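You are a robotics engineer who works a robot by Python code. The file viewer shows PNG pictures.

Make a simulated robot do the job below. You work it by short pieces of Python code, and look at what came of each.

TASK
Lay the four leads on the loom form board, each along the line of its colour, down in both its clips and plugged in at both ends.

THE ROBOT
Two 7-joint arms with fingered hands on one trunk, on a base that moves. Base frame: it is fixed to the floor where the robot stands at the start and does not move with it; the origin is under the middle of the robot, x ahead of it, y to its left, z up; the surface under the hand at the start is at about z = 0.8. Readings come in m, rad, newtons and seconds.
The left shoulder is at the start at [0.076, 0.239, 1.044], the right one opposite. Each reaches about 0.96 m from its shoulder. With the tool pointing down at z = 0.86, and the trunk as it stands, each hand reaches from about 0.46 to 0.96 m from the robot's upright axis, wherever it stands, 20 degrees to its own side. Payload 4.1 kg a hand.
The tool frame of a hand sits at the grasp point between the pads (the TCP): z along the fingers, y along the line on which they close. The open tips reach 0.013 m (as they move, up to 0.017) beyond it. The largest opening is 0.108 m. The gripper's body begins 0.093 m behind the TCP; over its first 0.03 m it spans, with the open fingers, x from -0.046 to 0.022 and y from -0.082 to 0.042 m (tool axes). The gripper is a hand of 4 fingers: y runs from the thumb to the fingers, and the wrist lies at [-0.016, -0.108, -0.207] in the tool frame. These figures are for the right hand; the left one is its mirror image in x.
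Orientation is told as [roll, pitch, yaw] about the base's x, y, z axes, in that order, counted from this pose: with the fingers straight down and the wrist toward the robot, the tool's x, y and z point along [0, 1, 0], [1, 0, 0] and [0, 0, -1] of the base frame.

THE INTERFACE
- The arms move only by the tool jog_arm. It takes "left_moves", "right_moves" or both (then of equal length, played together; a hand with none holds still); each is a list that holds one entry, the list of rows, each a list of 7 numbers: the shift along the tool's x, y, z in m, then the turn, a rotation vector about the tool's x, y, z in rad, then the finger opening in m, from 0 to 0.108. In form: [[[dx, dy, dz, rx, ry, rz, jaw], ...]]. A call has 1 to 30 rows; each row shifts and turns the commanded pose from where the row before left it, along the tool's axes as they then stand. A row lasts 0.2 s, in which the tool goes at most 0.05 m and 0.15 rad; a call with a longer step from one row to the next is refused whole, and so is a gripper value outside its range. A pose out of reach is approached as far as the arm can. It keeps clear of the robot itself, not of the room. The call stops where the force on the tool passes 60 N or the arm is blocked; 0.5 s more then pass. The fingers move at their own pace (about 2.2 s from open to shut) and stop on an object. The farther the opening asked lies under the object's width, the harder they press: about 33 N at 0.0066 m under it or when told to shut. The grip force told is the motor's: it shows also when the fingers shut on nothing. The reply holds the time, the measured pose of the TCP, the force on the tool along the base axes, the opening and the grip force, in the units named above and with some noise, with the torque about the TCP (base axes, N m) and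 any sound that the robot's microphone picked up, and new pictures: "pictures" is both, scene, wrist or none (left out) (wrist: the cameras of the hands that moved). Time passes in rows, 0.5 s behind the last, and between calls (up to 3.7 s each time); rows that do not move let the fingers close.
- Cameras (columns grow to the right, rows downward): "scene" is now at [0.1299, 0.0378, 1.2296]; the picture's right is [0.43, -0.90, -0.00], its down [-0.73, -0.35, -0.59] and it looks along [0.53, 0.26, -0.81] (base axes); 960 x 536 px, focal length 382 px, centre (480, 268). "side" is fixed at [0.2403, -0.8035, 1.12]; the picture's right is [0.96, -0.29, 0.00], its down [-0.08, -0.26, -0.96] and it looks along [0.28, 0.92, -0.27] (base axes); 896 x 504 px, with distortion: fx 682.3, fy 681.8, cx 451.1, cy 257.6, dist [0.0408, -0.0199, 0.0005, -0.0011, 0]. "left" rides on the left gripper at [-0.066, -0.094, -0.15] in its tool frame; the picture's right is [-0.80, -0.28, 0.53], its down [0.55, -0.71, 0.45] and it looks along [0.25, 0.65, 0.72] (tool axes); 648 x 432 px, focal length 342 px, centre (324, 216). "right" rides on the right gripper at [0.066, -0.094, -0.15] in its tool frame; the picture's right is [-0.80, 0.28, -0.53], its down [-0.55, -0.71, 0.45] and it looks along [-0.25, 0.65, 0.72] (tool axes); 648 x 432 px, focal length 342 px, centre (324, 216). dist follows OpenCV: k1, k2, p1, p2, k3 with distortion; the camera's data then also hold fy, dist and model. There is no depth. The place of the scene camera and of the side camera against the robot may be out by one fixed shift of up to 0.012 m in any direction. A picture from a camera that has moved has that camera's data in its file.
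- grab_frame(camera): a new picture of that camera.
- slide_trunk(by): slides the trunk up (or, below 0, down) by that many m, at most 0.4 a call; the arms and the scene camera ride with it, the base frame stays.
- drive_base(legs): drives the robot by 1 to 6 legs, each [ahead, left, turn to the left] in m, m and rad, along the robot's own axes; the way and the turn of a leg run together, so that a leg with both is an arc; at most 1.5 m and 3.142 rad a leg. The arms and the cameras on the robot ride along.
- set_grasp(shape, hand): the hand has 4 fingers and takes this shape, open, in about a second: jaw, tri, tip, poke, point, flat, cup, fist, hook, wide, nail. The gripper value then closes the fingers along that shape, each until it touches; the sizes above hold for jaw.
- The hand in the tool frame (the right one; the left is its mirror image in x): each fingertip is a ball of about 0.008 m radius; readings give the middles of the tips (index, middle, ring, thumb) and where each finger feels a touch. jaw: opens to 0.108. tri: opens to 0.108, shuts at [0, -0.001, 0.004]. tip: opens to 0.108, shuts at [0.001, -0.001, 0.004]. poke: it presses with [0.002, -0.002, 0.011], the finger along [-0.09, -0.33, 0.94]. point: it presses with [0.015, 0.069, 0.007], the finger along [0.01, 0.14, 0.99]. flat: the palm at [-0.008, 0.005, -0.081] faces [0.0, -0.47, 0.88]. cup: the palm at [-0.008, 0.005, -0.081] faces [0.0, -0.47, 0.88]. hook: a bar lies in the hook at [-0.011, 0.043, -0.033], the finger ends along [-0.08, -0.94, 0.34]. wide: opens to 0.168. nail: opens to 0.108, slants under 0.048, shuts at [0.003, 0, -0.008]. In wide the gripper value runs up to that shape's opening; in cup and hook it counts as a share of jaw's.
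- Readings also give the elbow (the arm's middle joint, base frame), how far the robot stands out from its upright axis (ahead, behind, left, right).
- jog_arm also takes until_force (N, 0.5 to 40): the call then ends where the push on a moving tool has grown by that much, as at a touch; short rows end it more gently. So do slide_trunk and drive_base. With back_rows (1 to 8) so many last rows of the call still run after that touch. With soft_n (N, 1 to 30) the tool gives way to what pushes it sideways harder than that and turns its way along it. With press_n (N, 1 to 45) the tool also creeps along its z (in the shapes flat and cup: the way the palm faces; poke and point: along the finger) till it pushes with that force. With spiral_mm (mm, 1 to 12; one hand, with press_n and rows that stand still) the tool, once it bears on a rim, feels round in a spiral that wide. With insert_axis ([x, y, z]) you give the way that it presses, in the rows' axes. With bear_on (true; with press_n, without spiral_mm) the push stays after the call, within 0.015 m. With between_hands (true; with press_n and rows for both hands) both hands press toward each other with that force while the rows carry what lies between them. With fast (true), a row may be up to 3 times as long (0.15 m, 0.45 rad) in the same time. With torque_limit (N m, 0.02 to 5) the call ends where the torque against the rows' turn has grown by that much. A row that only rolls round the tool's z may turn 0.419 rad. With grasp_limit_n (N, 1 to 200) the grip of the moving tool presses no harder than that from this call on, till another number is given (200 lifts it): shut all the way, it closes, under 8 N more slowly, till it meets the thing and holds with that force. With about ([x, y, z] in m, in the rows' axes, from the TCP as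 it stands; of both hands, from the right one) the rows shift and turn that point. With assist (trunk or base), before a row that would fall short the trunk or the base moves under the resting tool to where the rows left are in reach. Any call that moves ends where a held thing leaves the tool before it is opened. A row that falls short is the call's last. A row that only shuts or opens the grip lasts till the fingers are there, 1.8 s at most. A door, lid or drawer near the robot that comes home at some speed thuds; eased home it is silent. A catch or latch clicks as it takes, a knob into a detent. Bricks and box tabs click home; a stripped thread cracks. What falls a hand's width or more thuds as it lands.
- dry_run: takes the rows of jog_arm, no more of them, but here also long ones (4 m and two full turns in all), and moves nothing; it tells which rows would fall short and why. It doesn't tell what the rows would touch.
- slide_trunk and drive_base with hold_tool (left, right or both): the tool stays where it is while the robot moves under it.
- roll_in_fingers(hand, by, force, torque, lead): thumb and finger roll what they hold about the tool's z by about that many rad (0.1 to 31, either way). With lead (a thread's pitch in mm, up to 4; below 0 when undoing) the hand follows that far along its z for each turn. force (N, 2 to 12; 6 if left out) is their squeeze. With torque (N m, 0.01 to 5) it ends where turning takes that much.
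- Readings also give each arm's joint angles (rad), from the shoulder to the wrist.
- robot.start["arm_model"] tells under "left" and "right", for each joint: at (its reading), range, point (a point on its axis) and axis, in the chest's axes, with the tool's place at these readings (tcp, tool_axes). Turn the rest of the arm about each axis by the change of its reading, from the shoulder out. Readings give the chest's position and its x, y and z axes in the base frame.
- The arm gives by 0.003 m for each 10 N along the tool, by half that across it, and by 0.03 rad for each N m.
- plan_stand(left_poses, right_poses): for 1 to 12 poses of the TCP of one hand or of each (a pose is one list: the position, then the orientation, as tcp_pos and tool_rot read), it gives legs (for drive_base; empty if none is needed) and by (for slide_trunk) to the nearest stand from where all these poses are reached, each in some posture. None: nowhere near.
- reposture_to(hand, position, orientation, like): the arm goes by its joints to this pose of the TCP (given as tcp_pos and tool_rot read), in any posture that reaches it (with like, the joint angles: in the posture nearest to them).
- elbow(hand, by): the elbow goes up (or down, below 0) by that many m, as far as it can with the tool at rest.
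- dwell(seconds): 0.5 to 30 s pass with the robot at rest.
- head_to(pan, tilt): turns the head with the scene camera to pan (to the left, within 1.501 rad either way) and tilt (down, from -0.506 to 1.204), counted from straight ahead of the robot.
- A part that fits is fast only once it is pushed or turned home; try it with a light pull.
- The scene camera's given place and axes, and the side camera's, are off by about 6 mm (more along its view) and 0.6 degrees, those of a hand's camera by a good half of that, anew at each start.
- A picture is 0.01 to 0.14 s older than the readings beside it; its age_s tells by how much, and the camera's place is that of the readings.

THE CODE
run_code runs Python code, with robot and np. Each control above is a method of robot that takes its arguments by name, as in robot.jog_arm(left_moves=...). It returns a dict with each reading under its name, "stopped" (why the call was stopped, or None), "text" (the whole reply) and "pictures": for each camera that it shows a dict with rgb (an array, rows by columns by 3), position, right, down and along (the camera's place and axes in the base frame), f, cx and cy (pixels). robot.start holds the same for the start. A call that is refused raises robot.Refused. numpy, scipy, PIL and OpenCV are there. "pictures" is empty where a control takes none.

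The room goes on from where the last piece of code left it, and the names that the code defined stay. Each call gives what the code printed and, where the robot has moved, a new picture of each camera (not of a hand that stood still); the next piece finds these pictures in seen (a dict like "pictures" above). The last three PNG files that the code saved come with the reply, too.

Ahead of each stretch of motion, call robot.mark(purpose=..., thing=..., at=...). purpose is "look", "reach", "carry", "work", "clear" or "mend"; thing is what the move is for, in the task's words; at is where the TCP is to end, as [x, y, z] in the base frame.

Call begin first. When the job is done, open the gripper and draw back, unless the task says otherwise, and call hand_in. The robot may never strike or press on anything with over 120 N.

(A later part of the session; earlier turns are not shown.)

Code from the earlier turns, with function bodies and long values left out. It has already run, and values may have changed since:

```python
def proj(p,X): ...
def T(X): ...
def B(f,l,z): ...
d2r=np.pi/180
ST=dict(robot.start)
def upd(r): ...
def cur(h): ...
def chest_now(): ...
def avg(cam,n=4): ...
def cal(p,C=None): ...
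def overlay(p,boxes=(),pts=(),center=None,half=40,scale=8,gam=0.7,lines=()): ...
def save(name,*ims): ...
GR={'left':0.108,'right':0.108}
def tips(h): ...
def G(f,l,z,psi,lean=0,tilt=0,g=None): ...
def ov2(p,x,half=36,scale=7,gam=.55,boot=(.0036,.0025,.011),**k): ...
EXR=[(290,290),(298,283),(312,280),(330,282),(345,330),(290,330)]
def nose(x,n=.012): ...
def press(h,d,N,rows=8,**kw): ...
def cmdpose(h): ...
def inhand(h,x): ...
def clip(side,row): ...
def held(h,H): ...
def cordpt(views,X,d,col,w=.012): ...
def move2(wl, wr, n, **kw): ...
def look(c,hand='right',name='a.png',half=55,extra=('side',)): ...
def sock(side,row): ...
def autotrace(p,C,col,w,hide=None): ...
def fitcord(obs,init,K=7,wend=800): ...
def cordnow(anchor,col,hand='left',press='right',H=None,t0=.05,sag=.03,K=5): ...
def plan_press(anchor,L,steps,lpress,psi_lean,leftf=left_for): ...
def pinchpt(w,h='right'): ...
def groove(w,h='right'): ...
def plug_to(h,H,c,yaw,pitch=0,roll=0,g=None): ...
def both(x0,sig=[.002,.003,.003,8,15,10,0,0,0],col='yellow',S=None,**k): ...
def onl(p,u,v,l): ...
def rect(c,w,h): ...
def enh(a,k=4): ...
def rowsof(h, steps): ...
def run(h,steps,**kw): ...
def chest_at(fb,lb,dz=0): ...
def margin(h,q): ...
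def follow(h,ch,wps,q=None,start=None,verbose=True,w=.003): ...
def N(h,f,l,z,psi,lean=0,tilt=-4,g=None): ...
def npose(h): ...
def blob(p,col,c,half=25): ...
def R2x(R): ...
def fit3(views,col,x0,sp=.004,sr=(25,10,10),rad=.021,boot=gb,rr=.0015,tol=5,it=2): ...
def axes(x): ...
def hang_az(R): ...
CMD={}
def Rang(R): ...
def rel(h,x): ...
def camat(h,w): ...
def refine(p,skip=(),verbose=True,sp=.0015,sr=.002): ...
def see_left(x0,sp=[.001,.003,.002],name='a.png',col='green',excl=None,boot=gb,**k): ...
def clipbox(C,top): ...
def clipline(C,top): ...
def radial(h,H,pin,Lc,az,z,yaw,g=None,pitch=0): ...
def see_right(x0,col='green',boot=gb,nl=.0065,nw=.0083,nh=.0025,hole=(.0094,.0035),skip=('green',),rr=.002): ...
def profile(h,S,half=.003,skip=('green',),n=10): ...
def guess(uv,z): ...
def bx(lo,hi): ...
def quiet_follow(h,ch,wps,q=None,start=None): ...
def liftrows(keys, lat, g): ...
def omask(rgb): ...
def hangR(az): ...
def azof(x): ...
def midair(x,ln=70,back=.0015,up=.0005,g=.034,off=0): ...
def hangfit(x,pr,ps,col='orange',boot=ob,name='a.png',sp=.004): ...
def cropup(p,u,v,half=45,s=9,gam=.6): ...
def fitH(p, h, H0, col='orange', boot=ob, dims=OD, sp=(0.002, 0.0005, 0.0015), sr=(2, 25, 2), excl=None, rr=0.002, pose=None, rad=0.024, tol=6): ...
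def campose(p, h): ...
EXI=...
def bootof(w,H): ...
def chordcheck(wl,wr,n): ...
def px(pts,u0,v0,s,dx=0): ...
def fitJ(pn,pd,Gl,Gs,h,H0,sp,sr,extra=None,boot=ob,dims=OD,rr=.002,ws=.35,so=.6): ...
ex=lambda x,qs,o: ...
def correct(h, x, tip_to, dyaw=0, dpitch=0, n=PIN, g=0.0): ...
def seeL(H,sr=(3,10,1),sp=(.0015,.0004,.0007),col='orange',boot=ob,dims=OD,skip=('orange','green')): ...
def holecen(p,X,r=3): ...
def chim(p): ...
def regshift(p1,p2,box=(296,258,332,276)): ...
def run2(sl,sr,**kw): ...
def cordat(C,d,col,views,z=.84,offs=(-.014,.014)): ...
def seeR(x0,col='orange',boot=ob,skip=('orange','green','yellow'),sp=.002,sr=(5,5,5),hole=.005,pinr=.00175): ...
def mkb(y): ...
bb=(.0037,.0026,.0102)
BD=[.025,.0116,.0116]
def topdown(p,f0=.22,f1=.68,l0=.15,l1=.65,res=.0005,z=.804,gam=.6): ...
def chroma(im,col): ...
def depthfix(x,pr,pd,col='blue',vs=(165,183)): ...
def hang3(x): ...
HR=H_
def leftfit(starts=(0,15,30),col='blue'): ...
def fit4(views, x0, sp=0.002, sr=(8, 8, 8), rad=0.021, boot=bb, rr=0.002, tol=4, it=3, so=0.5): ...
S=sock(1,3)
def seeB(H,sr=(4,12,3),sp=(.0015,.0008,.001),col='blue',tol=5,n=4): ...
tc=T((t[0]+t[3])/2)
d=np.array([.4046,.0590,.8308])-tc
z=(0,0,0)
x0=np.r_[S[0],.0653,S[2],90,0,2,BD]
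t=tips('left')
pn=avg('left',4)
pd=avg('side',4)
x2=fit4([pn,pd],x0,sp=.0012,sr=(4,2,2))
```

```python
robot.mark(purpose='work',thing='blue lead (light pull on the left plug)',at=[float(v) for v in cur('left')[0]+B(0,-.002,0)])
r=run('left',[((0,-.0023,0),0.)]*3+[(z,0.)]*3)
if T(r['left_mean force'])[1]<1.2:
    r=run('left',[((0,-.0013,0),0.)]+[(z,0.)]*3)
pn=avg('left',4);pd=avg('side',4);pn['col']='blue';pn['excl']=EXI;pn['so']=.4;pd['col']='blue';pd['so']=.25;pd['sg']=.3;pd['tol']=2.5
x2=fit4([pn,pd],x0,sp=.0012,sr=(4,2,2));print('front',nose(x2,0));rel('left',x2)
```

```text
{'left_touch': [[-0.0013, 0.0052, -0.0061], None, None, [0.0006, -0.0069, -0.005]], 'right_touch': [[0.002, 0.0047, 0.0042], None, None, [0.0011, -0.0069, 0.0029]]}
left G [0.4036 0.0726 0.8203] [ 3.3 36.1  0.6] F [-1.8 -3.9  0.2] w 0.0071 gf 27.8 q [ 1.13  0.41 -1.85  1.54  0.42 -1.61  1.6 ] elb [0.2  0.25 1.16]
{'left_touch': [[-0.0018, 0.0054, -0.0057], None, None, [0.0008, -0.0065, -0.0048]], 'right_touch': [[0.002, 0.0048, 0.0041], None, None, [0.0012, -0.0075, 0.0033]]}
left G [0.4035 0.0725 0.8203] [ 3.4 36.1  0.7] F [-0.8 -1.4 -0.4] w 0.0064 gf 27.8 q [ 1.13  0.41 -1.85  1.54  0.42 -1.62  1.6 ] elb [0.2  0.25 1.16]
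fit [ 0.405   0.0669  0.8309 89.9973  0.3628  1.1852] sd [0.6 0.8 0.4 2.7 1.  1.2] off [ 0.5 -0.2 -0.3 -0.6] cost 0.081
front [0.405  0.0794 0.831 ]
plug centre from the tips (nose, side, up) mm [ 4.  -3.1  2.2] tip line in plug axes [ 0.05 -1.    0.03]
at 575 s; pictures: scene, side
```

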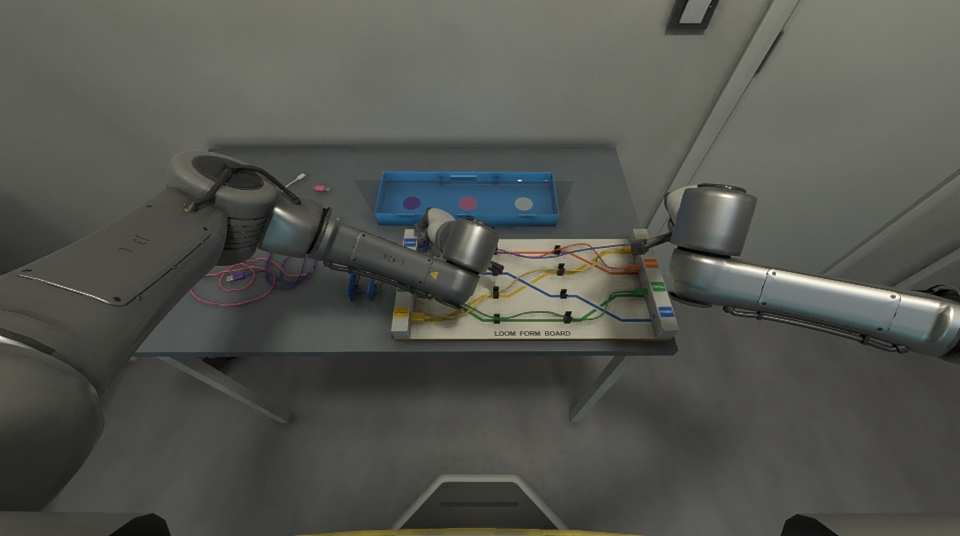

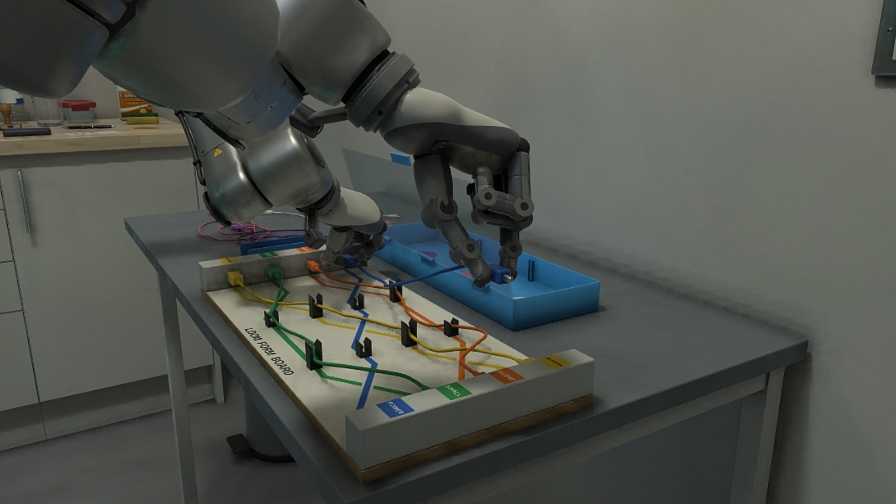

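```python
r=run('left',[((0,-.0022,0),0.)]+[(z,0.)]*3)
pn=avg('left',4);pd=avg('side',4);pn['col']='blue';pn['excl']=EXI;pn['so']=.4;pd['col']='blue';pd['so']=.25;pd['sg']=.3;pd['tol']=2.5
x2=fit4([pn,pd],x0,sp=.0012,sr=(4,2,2));print('front',nose(x2,0));rel('left',x2)
pr=avg('right',3);pr['excl']=EXR
x_,HR=fitH(pr,'right',HR,col='blue',boot=bb,dims=BD,excl=EXR,pose=campose(pr,'right'),tol=5,sp=(.0015,.0005,.0015),sr=(2,8,2));print(np.round(x_[:6],4));rel('right',x_)
print('chord',np.linalg.norm(held('right',HR)[1]-[S[0],.043,S[2]]))
AN=np.array([S[0],.026,S[2]]);C1=clip(1,2);C2=clip(-1,1);print(C1,C2,np.degrees(np.arctan2(*(C1-AN)[[1,0]])),np.degrees(np.arctan2(*(C2-C1)[[1,0]])))
```

```text
{'left_touch': [[-0.0018, 0.0051, -0.0057], None, None, [0.001, -0.0064, -0.0048]], 'right_touch': [[0.0023, 0.0043, 0.0044], None, None, [0.0009, -0.0066, 0.0028]]}
left G [0.4057 0.0719 0.8212] [ 3.4 36.1  0.7] F [-3.   2.7  0.7] w 0.0065 gf 27.7 q [ 1.13  0.4  -1.85  1.53  0.43 -1.61  1.6 ] elb [0.2  0.25 1.17]
fit [ 0.4045  0.0671  0.831  90.4206 -0.3896  0.4835] sd [0.6 0.8 0.4 2.7 0.9 1.3] off [ 0.3 -0.4 -0.4 -0.3] cost 0.084
front [0.4044 0.0796 0.8309]
plug centre from the tips (nose, side, up) mm [ 4.8 -0.5  1.4] tip line in plug axes [ 0.04 -1.    0.02]
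shift mm [-0.6  0.3  0.4] turn deg [-0.8 -2.3  0.4] sd [0.5 0.5 0.4 1.8 1.7 1.6] cost 0.06
[  0.3252  -0.4115   0.9503 -95.4045   2.5893  -1.0375]
plug centre from the tips (nose, side, up) mm [-0.8 -1.6 -0.7] tip line in plug axes [-0.11  0.99 -0.01]
chord 0.4543747758905772
[ 0.3499 -0.0851  0.8122] [ 0.2953 -0.2212  0.8122] -116.16049039613065 -111.86240155787607
at 576 s; pictures: scene, side
```

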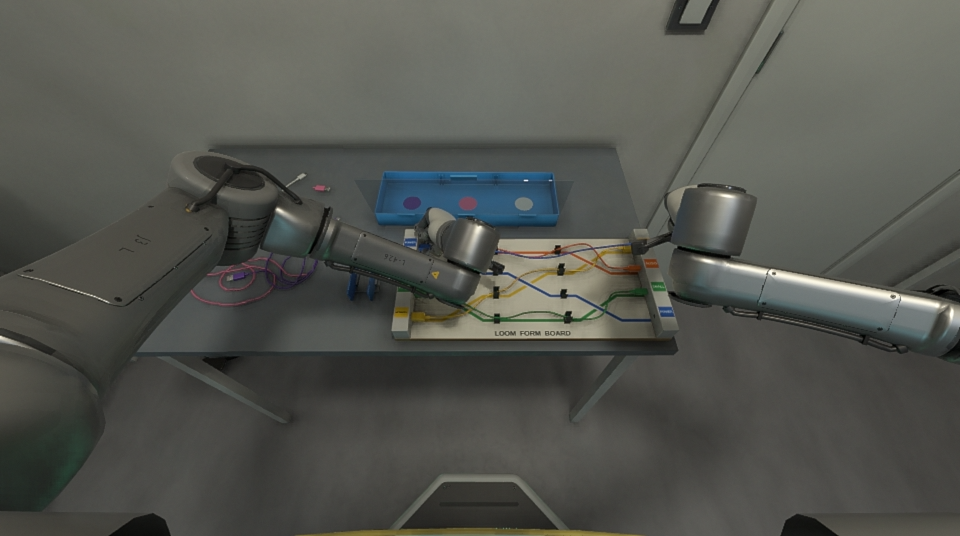

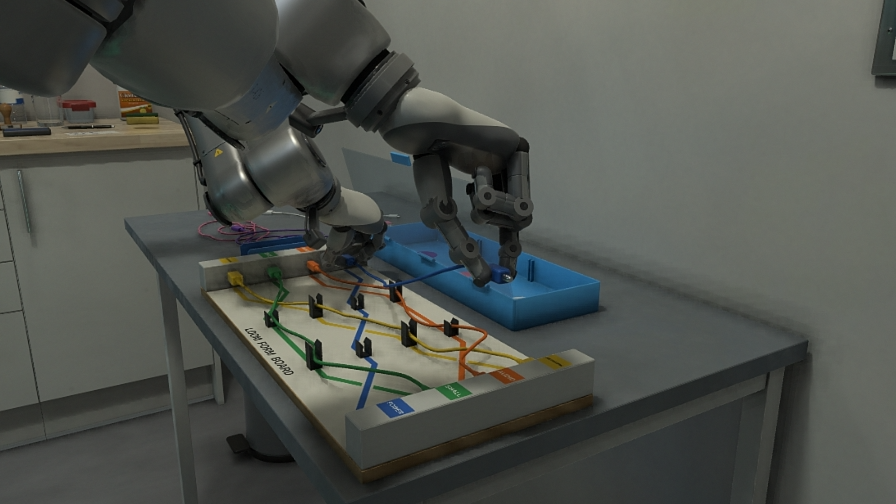

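```python
robot.mark(purpose='clear',thing='blue lead (left plug)',at=[float(v) for v in cur('left')[0]+B(-.004,-.008,.035)])
r=run('left',[((0,.001,0),.0135),(z,.0135),((0,0,.003),.015),((0,-.001,.007),.018),((-.001,-.003,.012),.02),((-.003,-.005,.014),.02)],grasp_limit_n=200)
wl=[G(.375,.025,.905,-25,20,0,.02),G(.352,-.04,.925,-70,6,-1),G(.35,-.085,.918,-110,0,-1)]
wr=[radial('right',HR,AN,.436,-105,.95,-100,0.),radial('right',HR,AN,.4355,-111,.943,-106,0.),radial('right',HR,AN,.435,-116.3,.925,-112,0.)]
ch=chest_now();follow('left',ch,wl);follow('right',ch,wr)
```

```text
{'right_touch': [[0.0021, 0.0046, 0.0034], None, None, [0.001, -0.0078, 0.0036]]}
left G [0.4043 0.0659 0.8564] [ 3.3 36.   0.7] F [-0.9 -0.1  0.8] w 0.0208 gf 0.0 q [ 1.17  0.43 -1.82  1.62  0.46 -1.67  1.59] elb [0.21 0.25 1.18]
[0.374 0.024 0.909] err 0.0000 marg 0.43 q [ 1.21  0.7  -1.82  1.96  0.23 -1.24  1.47] elb [0.2  0.34 1.23] {'lid': 0.022, 'Lblk': 0.023}
[ 0.352 -0.04   0.929] err 0.0000 marg 0.54 q [ 1.42  0.77 -1.98  1.88  0.4  -0.31  1.01] elb [0.21 0.34 1.31] {'lid': 0.035}
[ 0.35  -0.085  0.922] err 0.0000 marg 0.16 q [ 1.68  0.43 -2.4   1.41  0.39  0.6   0.9 ] elb [0.24 0.2  1.36] {}
[ 0.293 -0.402  0.954] err 0.0000 marg 0.24 q [ 0.5   1.09 -1.07  2.27  0.12 -1.66  1.28] elb [ 0.   -0.61  1.15] {}
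[ 0.249 -0.389  0.947] err 0.0000 marg 0.16 q [ 0.45  1.04 -1.1   2.35  0.06 -1.84  1.37] elb [-0.01 -0.6   1.13] {}
[ 0.209 -0.377  0.929] err 0.0002 marg 0.03 q [ 0.47  1.01 -1.25  2.39  0.04 -1.98  1.57] elb [-0.   -0.59  1.12] {}
at 577 s; pictures: scene, left, side
```

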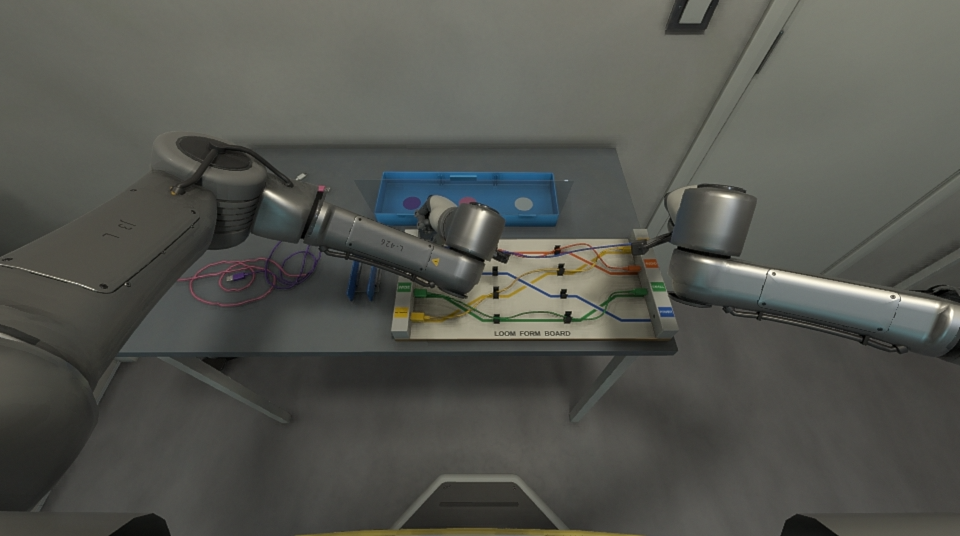

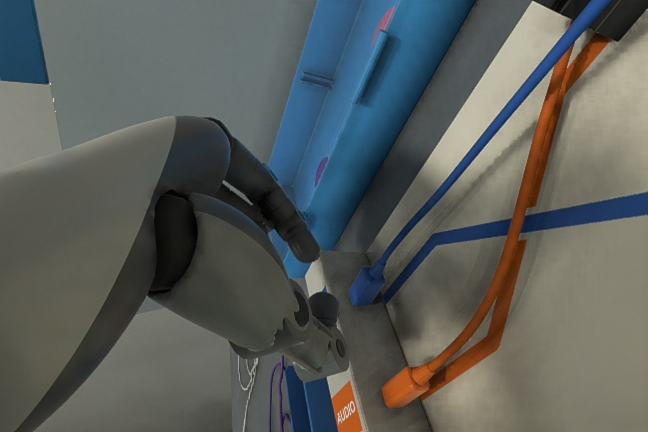

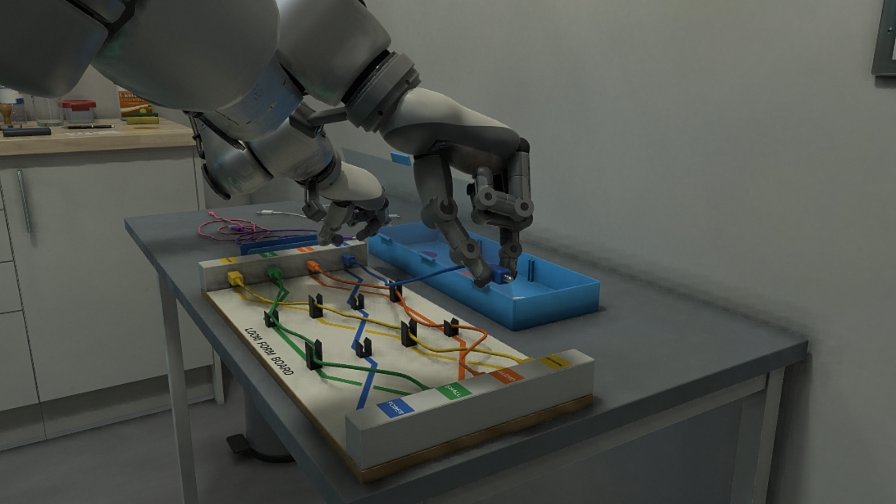

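```python
wl=[G(.375,.025,.905,-25,20,0,.02),G(.352,-.04,.925,-68,6,-1),G(.35,-.085,.918,-106,0,-1)]
wr=[radial('right',HR,AN,.436,-105,.95,-97,0.),radial('right',HR,AN,.435,-111,.943,-100,0.),radial('right',HR,AN,.434,-116.3,.925,-102,0.)]
ql=follow('left',ch,wl+[G(.35,-.085,.85,-106,0,-1),G(.35,-.085,.8235,-106,0,-1),G(.33,-.13,.87,-104,0,-1),G(.2953,-.2212,.85,-103,0,-1),G(.2953,-.2212,.8235,-103,0,-1),G(.285,-.225,.888,-103,4,-1)])
S2=sock(-1,0);print(S2)
qr=follow('right',ch,wr+[radial('right',HR,AN,.434,-116.3,.868,-102,0.),radial('right',HR,np.r_[C1[:2],.82],.305,-112,.866,-100,0.),plug_to('right',HR,S2+[0,.03,0],-90,0,0),plug_to('right',HR,S2+[0,.0125,0],-90,0,0)])
```

```text
[0.374 0.024 0.909] err 0.0000 marg 0.43 q [ 1.21  0.7  -1.82  1.96  0.23 -1.24  1.47] elb [0.2  0.34 1.23] {'lid': 0.022, 'Lblk': 0.023}
[ 0.352 -0.04   0.929] err 0.0000 marg 0.54 q [ 1.4   0.78 -1.96  1.89  0.4  -0.35  1.03] elb [0.21 0.34 1.31] {'lid': 0.035}
[ 0.35  -0.085  0.922] err 0.0000 marg 0.18 q [ 1.68  0.45 -2.39  1.46  0.42  0.53  0.91] elb [0.24 0.21 1.37] {}
[ 0.35  -0.085  0.854] err 0.0000 marg 0.18 q [ 1.54  0.38 -2.39  1.32  0.43  0.53  0.86] elb [0.24 0.2  1.3 ] {'lid': 0.019, 'arm-lid': 0.018}
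[ 0.35  -0.085  0.827] err 0.0000 marg 0.17 q [ 1.49  0.35 -2.4   1.25  0.43  0.54  0.84] elb [0.24 0.19 1.28] {'lid': 0.001, 'arm-lid': 0.001}
[ 0.33  -0.13   0.874] err 0.0000 marg 0.20 q [ 1.59  0.35 -2.34  1.41  0.45  0.41  0.91] elb [0.25 0.18 1.32] {'lid': 0.022, 'arm-lid': 0.022}
[ 0.295 -0.221  0.854] err 0.0000 marg 0.25 q [ 1.57  0.17 -2.29  1.34  0.51  0.3   0.97] elb [0.24 0.12 1.29] {}
[ 0.295 -0.221  0.827] err 0.0000 marg 0.26 q [ 1.51  0.14 -2.3   1.28  0.51  0.31  0.95] elb [0.23 0.11 1.27] {}
[ 0.285 -0.225  0.892] err 0.0000 marg 0.32 q [ 1.61  0.25 -2.2   1.51  0.45  0.15  0.96] elb [0.24 0.14 1.32] {}
[ 0.2407 -0.3853  0.8301]
[ 0.295 -0.402  0.954] err 0.0000 marg 0.23 q [ 0.49  1.12 -1.08  2.28  0.11 -1.6   1.25] elb [-0.   -0.61  1.16] {}
[ 0.251 -0.389  0.947] err 0.0000 marg 0.15 q [ 0.44  1.09 -1.11  2.37  0.04 -1.73  1.32] elb [-0.02 -0.61  1.14] {}
[ 0.213 -0.377  0.929] err 0.0000 marg 0.11 q [ 0.38  1.04 -1.17  2.4  -0.06 -1.82  1.37] elb [-0.03 -0.6   1.12] {}
[ 0.209 -0.385  0.872] err 0.0000 marg 0.18 q [ 0.32  1.02 -1.22  2.27 -0.15 -1.69  1.42] elb [-0.05 -0.6   1.11] {'Rblk': 0.014}
[ 0.234 -0.388  0.87 ] err 0.0000 marg 0.29 q [ 0.35  1.03 -1.21  2.22 -0.12 -1.62  1.39] elb [-0.04 -0.6   1.11] {'Rblk': 0.01}
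[ 0.242 -0.355  0.834] err 0.0000 marg 0.34 q [ 0.37  0.98 -1.3   2.13 -0.21 -1.47  1.34] elb [-0.03 -0.59  1.1 ] {'Rblk': 0.002}
[ 0.242 -0.372  0.834] err 0.0000 marg 0.39 q [ 0.36  1.02 -1.29  2.12 -0.21 -1.42  1.35] elb [-0.04 -0.6   1.11] {'Rblk': 0.002}
at 577 s; pictures: none, as the robot has not moved
```

```python
wl=[G(.375,.025,.905,-25,22,0,.02),G(.354,-.04,.922,-68,14,-1,.03),G(.35,-.085,.912,-108,12,-1,.05)]
ql=follow('left',ch,wl+[G(.35,-.085,.85,-108,12,-1),G(.35,-.085,.8235,-108,12,-1)])
robot.mark(purpose='carry',thing='blue lead (over its left clip)',at=[float(v) for v in wr[-1][0]])
r=move2(wl,wr,[7,7,7])
r=upd(robot.set_grasp(shape='tip',hand='left'));GR['left']=ST['left_gripper_width'];print(ST['left_fingertips'],GR)
v=look(C1,hand='left',half=70,extra=('side','right'))
cordat(C1,[np.cos(-116*d2r),np.sin(-116*d2r),0],'blue',v,z=.85)
```

```text
[0.374 0.024 0.909] err 0.0000 marg 0.42 q [ 1.22  0.68 -1.84  1.96  0.23 -1.27  1.46] elb [0.2  0.33 1.23] {'lid': 0.022, 'Lblk': 0.023}
[ 0.353 -0.04   0.926] err 0.0000 marg 0.53 q [ 1.36  0.77 -1.94  1.92  0.23 -0.5   1.06] elb [0.21 0.34 1.29] {'lid': 0.037}
[ 0.349 -0.085  0.916] err 0.0000 marg 0.36 q [ 1.57  0.57 -2.21  1.58  0.24  0.28  0.8 ] elb [0.24 0.26 1.34] {}
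[ 0.349 -0.085  0.854] err 0.0000 marg 0.37 q [ 1.44  0.51 -2.19  1.46  0.24  0.28  0.73] elb [0.24 0.25 1.28] {}
[ 0.349 -0.085  0.827] err 0.0000 marg 0.38 q [ 1.38  0.48 -2.19  1.39  0.24  0.29  0.71] elb [0.23 0.25 1.26] {'lid': 0.035, 'arm-lid': 0.034}
{'right_touch': [[0.0017, 0.0054, 0.0045], None, None, [0.0008, -0.0067, 0.003]]}
left G [ 0.3489 -0.0826  0.9109] [-107.7   12.1   -1.2] F [ 0.3  0.1 -0.2] w 0.0501 gf 0.0 q [ 1.59  0.58 -2.22  1.62  0.31  0.25  0.73] elb [0.24 0.26 1.35]
right G [ 0.2123 -0.3771  0.925 ] [-12.4 -22.3   1.5] F [ 0.2  0.6 -0.6] w 0.0084 gf 5.7 q [ 0.36  1.04 -1.16  2.41 -0.07 -1.82  1.37] elb [-0.03 -0.6   1.12]
[[-0.0001, 0.0601, 0.0035], [0.009, -0.004, -0.0509], [0.0273, -0.0072, -0.0601], [0.0065, -0.0603, 0.001]] {'left': 0.0994, 'right': 0.0}
cord [array([ 0.3547, -0.0718,  0.8468]), array([ 0.3481, -0.0998,  0.8256])] clip [ 0.3499 -0.0851]
at 583 s; pictures: scene, right, left, side
```

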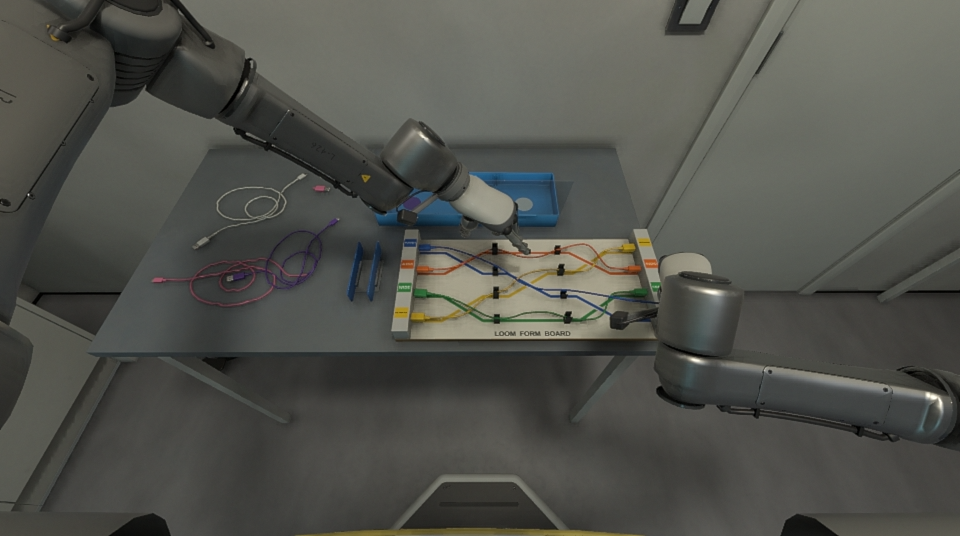

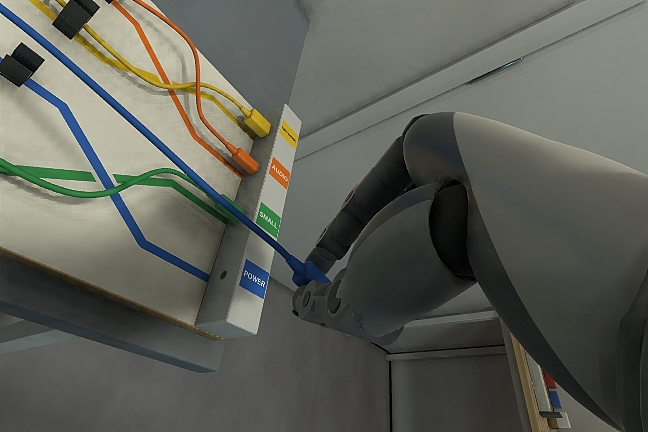

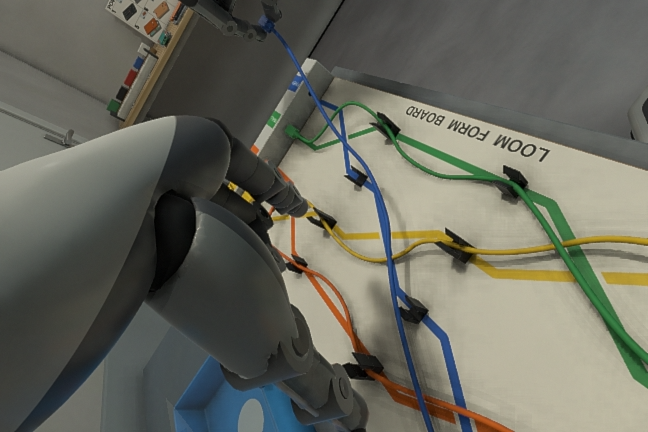

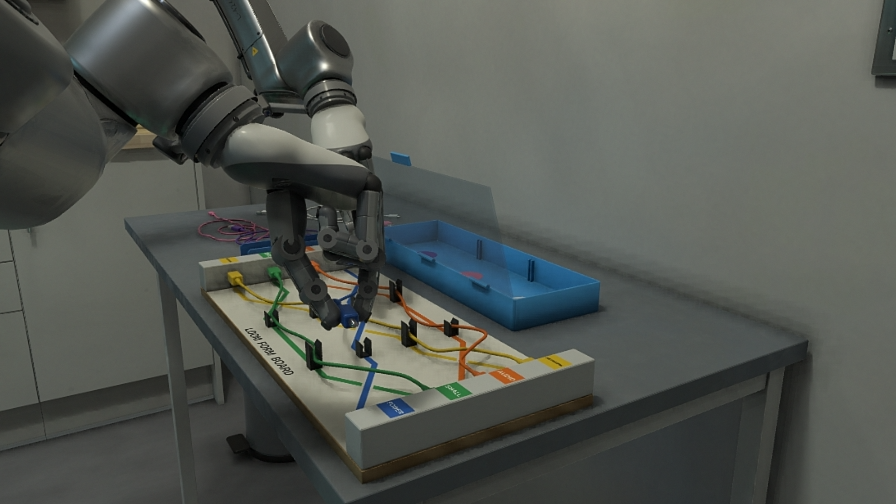

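```python
pl=refine(avg('left',5),skip=('blue','green'));ps=avg('scene',6)
u=np.array([np.cos(-116*d2r),np.sin(-116*d2r),0])
for s in (-.03,-.015,.015,.03,.05):
    print(s,cordpt([pl,ps],np.r_[C1[:2],.843]+u*s,u,'blue',w=.005), np.r_[C1[:2]]+u[:2]*s)
top=B(*C1)+[0,0,.0183]
save('a.png',overlay(pl,center=top,half=70,scale=6,pts=[top,B(*C1)]),overlay(ps,center=top,half=35,scale=12,pts=[top,B(*C1)]))
```

```text
left lines 27 [('orange', 2), ('orange', 3), ('orange', 5), ('yellow', 1), ('yellow', 3)] shift mm [0.1 0.1 0.1] sd [0.9 1.1 1. ] cost 0.013
-0.03 [ 0.3703 -0.0616  0.8323] [ 0.363  -0.0581]
-0.015 [ 0.3583 -0.0725  0.8412] [ 0.3565 -0.0716]
0.015 [ 0.337  -0.0955  0.8495] [ 0.3433 -0.0985]
0.03 [ 0.3336 -0.1105  0.8407] [ 0.3367 -0.112 ]
0.05 None [ 0.328 -0.13 ]
at 583 s; pictures: a.png
```

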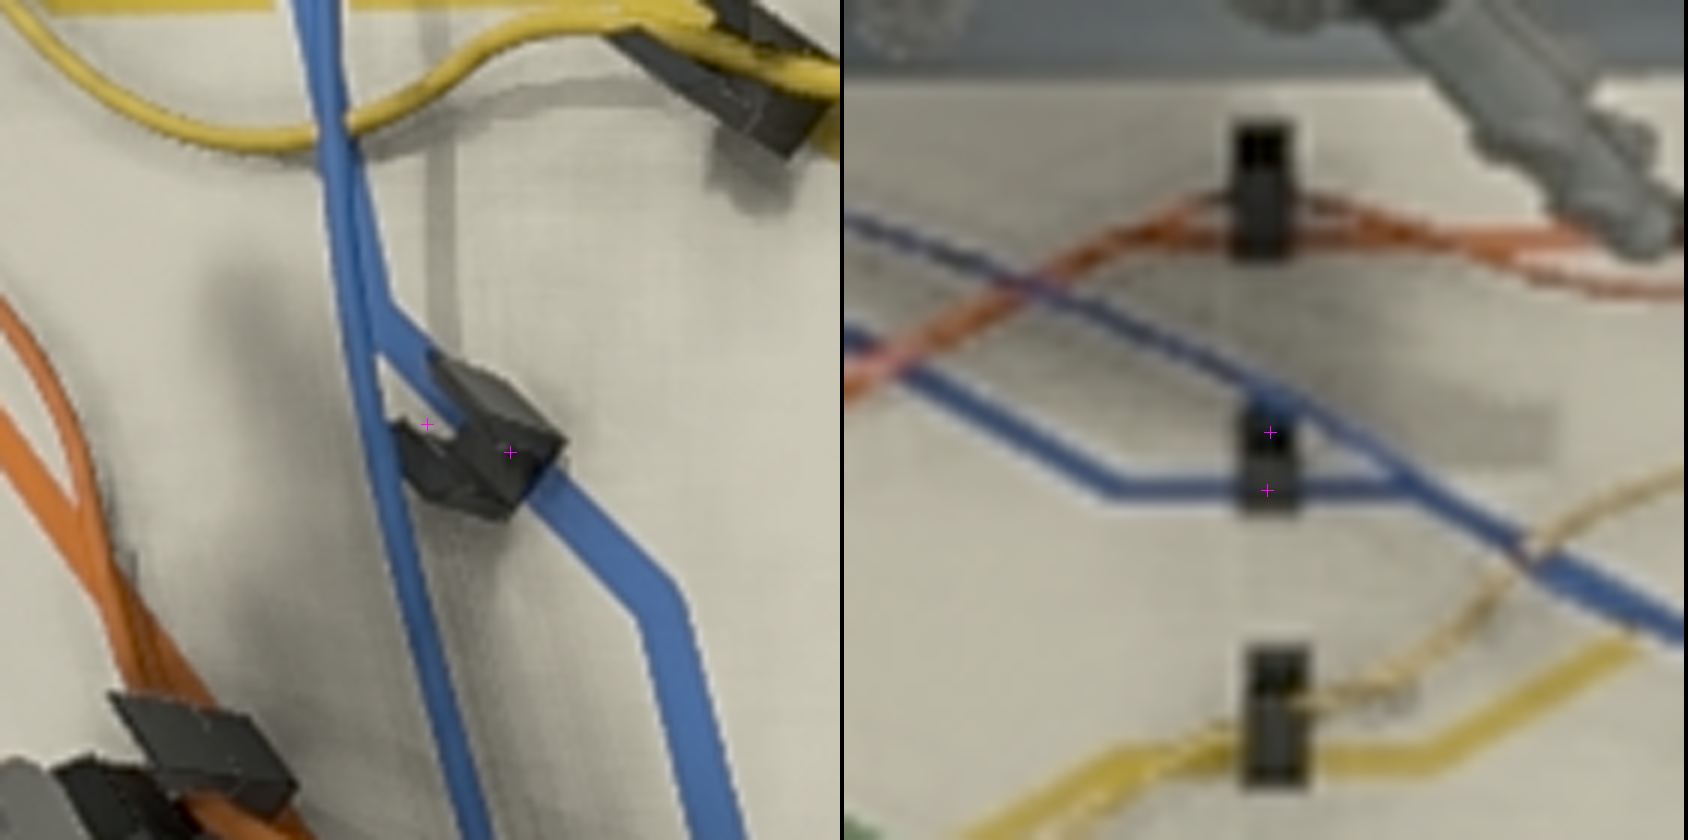

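```python
wl=[G(.35,-.085,.882,-110,12,-1,.05),G(C1[0],C1[1],.853,-111,12,-1,.019)]
wr=[radial('right',HR,AN,.435,-116.3,.897,-102,0.),radial('right',HR,AN,.4355,-116.3,.869,-102,0.)]
robot.mark(purpose='carry',thing='blue lead (onto its left clip)',at=[float(v) for v in wr[-1][0]])
r=move2(wl,wr,[4,5],hold=1)
t=tips('left');print(T(t[0]),T(t[3]))
pl=refine(avg('left',5),skip=('blue','green'));ps=avg('scene',6);pr=avg('right',4)
save('a.png',overlay(pl,center=top,half=60,scale=7,pts=[top,B(*C1)]),overlay(ps,center=top,half=35,scale=12,pts=[top,B(*C1)]))
```

```text
{'right_touch': [[0.0018, 0.0046, 0.0037], None, None, [0.001, -0.0068, 0.003]]}
left G [ 0.3502 -0.083   0.8556] [-110.9   11.8   -0.8] F [-0.4 -1.4 -0.7] w 0.0204 gf 0.0 q [ 1.48  0.5  -2.23  1.47  0.3   0.33  0.66] elb [0.24 0.25 1.3 ]
right G [ 0.2083 -0.3853  0.8706] [-12.4 -22.3   1.5] F [ 0.2 -1.3  0.5] w 0.0086 gf 5.3 q [ 0.3   1.03 -1.21  2.29 -0.16 -1.7   1.42] elb [-0.05 -0.6   1.1 ]
[ 0.3446 -0.0883  0.8584] [ 0.3535 -0.0705  0.8578]
left lines 9 [('yellow', 1), ('yellow', 2), ('yellow', 3)] shift mm [ 0.7  0.4 -0.2] sd [0.7 0.9 1.2] cost 0.025
at 586 s; pictures: scene, right, left, side, a.png
```

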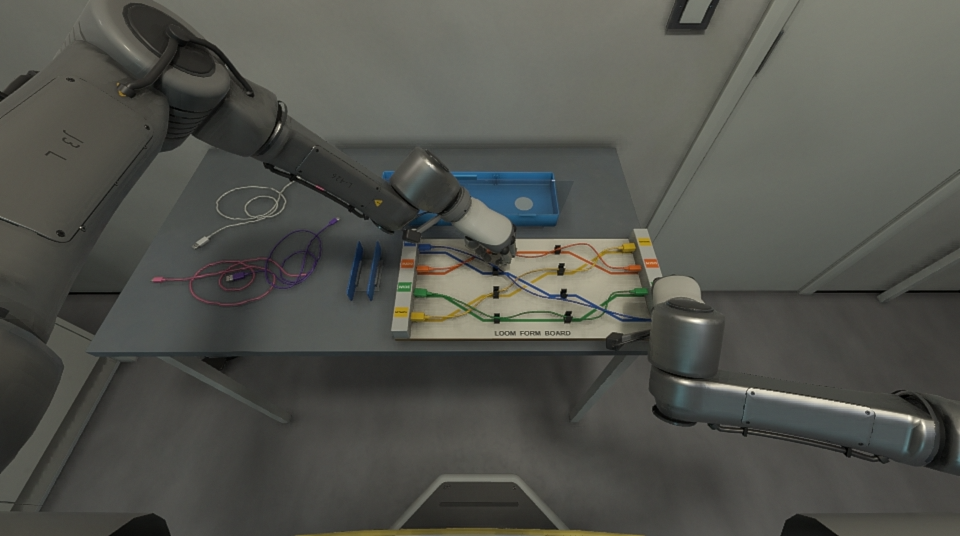

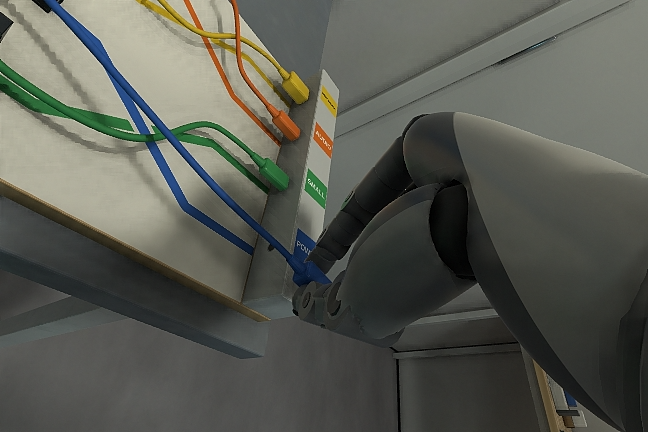

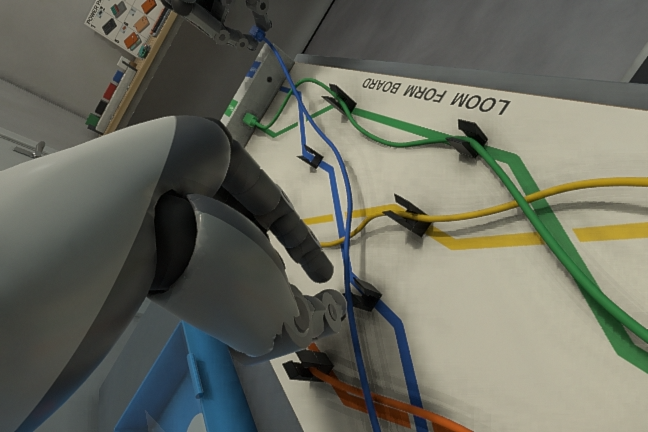

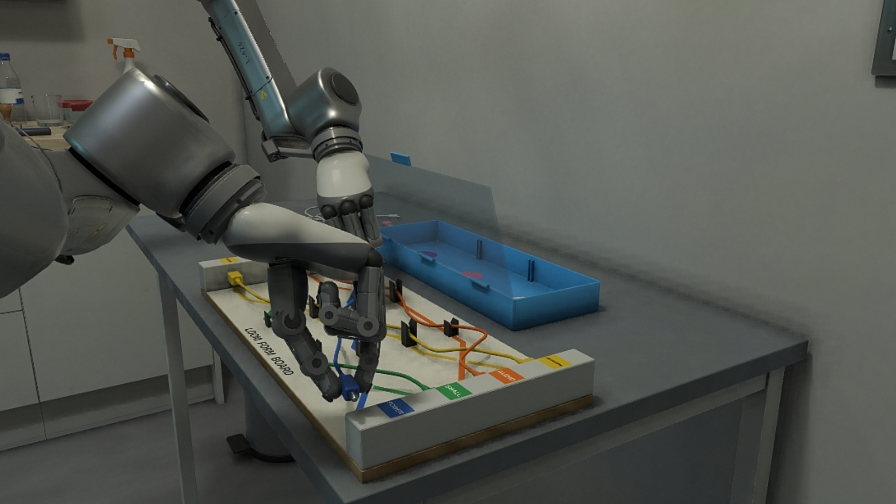

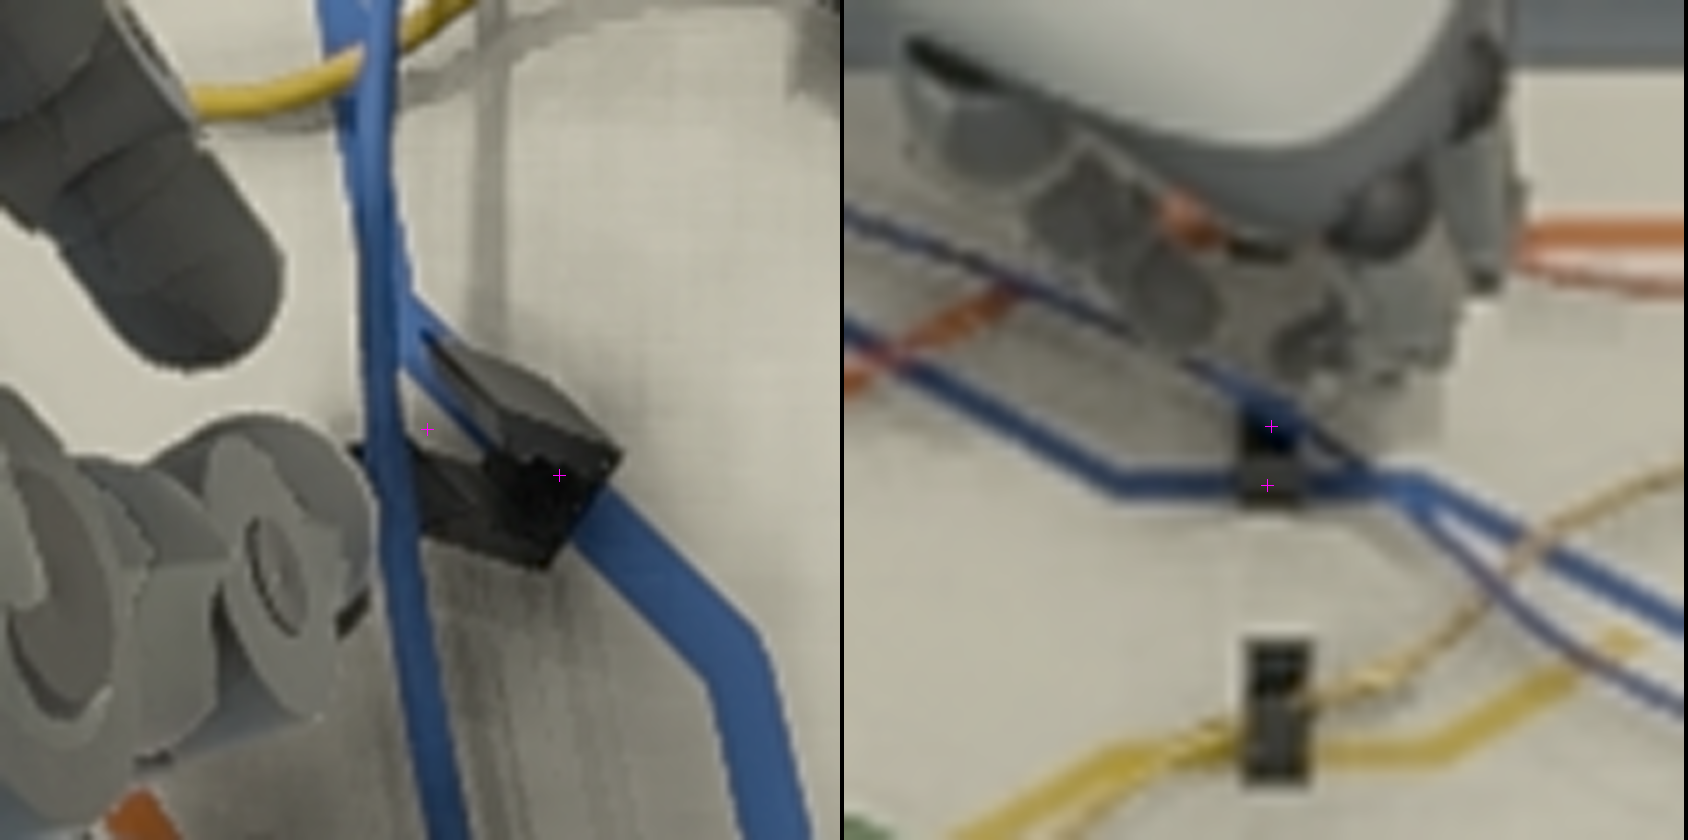

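```python
print(ST['left_fingertips'],ST['left_gripper_width'])
r=robot.grab_frame(camera='left');print([k for k in r.keys()])
if 'left_fingertips' in r: upd(r);print(ST['left_fingertips'],ST['left_gripper_width'])
pl=refine(avg('left',6),skip=('blue','green'))
for nm,uv in (('far top R',(352,448)),('near top R',(422,330)),('near top L',(505,420)),('base near L',(622,455)),('base far L',(545,568))):
    pass
t=tips('left');print(T(t[0]),T(t[3]))
def clipbox(C,hl=.006,hf=.0058,zt=.8305): 
    return [np.array([B(C[0]+s*hf,C[1]-hl,.8122),B(C[0]+s*hf,C[1]-hl,zt),B(C[0]+s*hf,C[1]+hl,zt),B(C[0]+s*hf,C[1]+hl,.8122),B(C[0]+s*hf,C[1]-hl,.8122)]) for s in(-1,1)]
a=overlay(pl,center=top,half=45,scale=10,pts=[top,t[0],t[3]],lines=clipbox(C1));b=overlay(pl,center=top,half=45,scale=10,gam=.45)
save('a.png',a,b)
```

```text
[[-0.0027, 0.0071, 0.001], [0.0088, -0.0041, -0.0519], [0.0269, -0.0073, -0.0607], [-0.0009, -0.0127, 0.0009]] 0.0204
['stopped', 'text', 'taken', 'pictures']
left lines 10 [('yellow', 1), ('yellow', 2), ('yellow', 3)] shift mm [ 0.7  0.4 -0.2] sd [0.7 0.9 1.2] cost 0.099
[ 0.3446 -0.0883  0.8584] [ 0.3535 -0.0705  0.8578]
at 586 s; pictures: a.png
```

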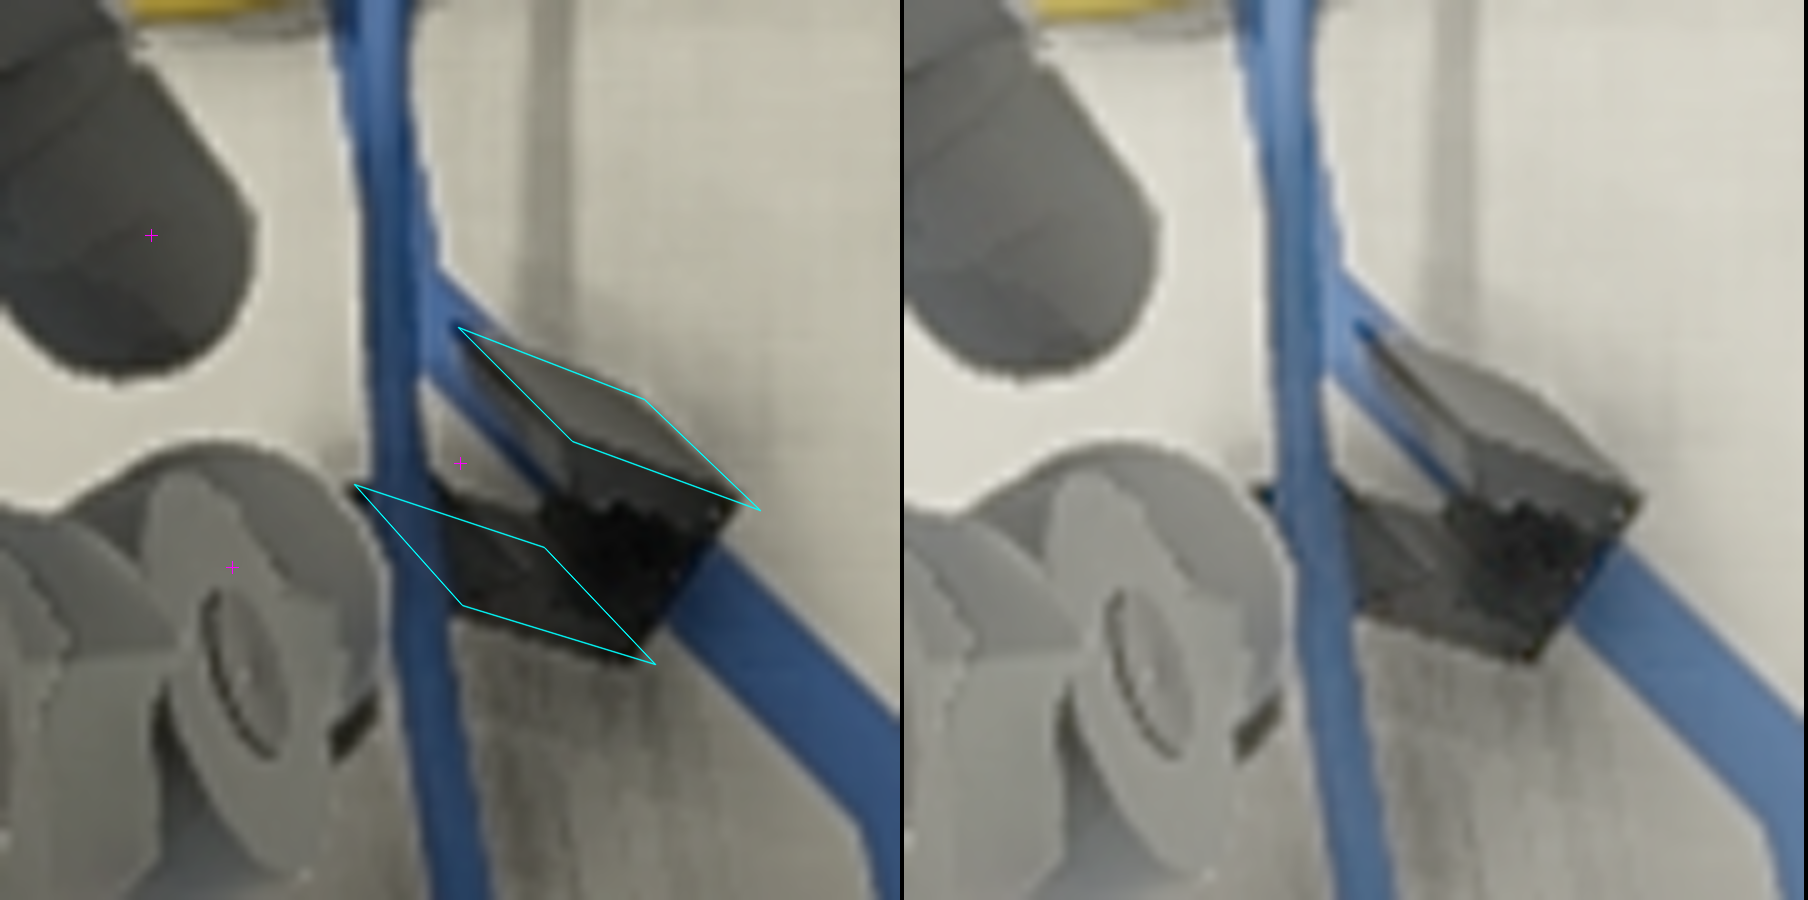

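```python
r=upd(robot.dwell(seconds=.5));print(r['text'][:900]);t=tips('left');print(T(t[0]),T(t[3]))
```

```text
clock: 586.2
left_tcp_pos: [0.359, 0.012, 0.8596]
left_tool_rot: [0.204, -0.053, -1.684]
left_wrist_force: [-0.2, 1.3, -0.7]
left_mean force: [-0.22, -0.11, -0.01]
left_torque: [-0.01, 0.01, -0.01]
left_gripper_width: 0.0175
left_grasp_force: 0.1
left_shape: tip
left_fingertips: [[-0.0015, 0.0165, 0.0053], [0.0089, -0.0043, -0.0507], [0.0276, -0.0079, -0.0602], [-0.0006, -0.0174, 0.0037]]
left_joint angles: [1.48, 0.504, -2.234, 1.47, 0.3, 0.325, 0.667]
left_elbow: [0.1632, 0.3047, 1.2975]
right_tcp_pos: [0.3017, -0.3158, 0.8743]
right_tool_rot: [-0.391, -0.09, 0.075]
right_wrist_force: [1.0, -0.2, -0.2]
right_mean force: [-0.25, 0.26, -0.04]
right_torque: [0.01, 0.03, 0.01]
right_gripper_width: 0.0073
right_grasp_force: 5.9
right_shape: tip
right_fingertips: [[0.0022, 0.0103, 0.0045], [-0.0093, -0.0024, -0.0631], [-0.0267, -0.0055, -0.0707], [-0.0008, -0.0135, 0.003]]
right_touch: [[0.0
[ 0.343 -0.098  0.855] [ 0.3561 -0.0666  0.8549]
at 586 s; pictures: scene, side
```

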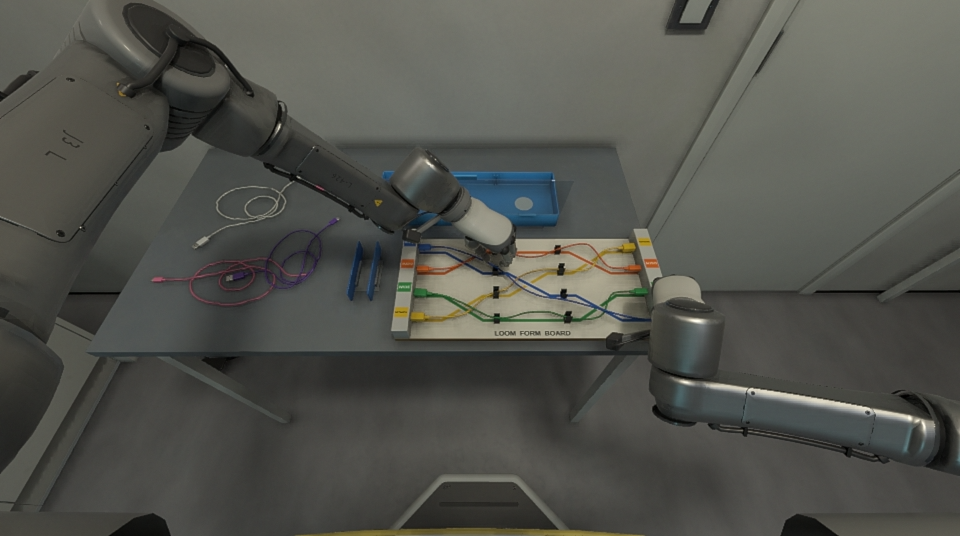

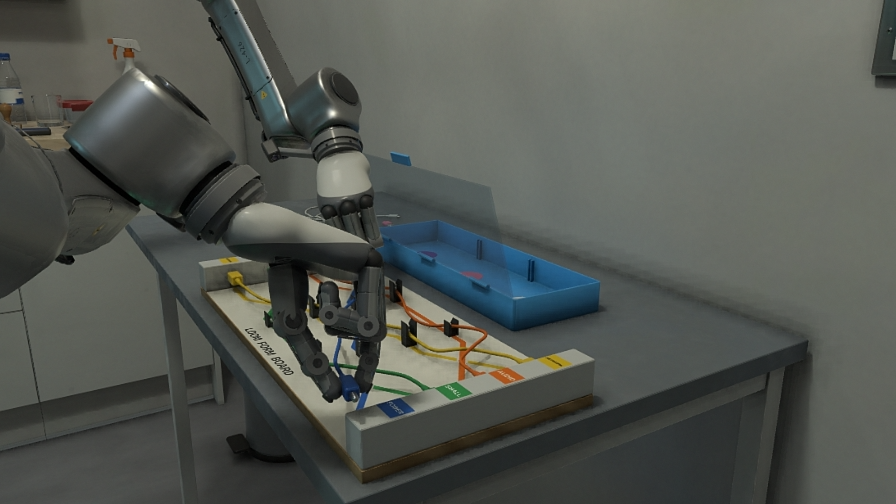

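```python
pl=refine(avg('left',6),skip=('blue','green'));ps=avg('scene',8)
t=tips('left')
a=overlay(pl,center=top,half=55,scale=8,pts=[top,t[0],t[3]],lines=clipbox(C1));b=overlay(ps,center=top,half=22,scale=20,pts=[top,t[0],t[3]],lines=clipbox(C1))
save('a.png',a,b)
# cord's centre line in the left picture, thrown back onto several heights
from scipy.ndimage import map_coordinates
x0_,y0_,s_=pl['last'];ch_=chroma(pl['rgb'],'blue');q=cal(pl)
uv0=proj(q,top)
for dv in (-12,-6,0,10,20,30,45,60,80):
    v_=int(uv0[1]+dv);us=np.arange(int(uv0[0])-16,int(uv0[0])+22);pr_=ch_[v_,us];print(dv,''.join('#' if x>.3 else '+' if x>.15 else '.' for x in pr_),us[0])
print(uv0)
```

```text
few lines 7
-12 ........##########+................... 337
-6 ........+####....+##+................. 337
0 ........######.........+#+............ 337
10 .........+######+..................... 337
20 .............####..................... 337
30 ............+#####+................... 337
45 ...............######................. 337
60 ..................######.............. 337
80 ......................#######......... 337
[353.4732 292.3178]
at 586 s; pictures: a.png
```

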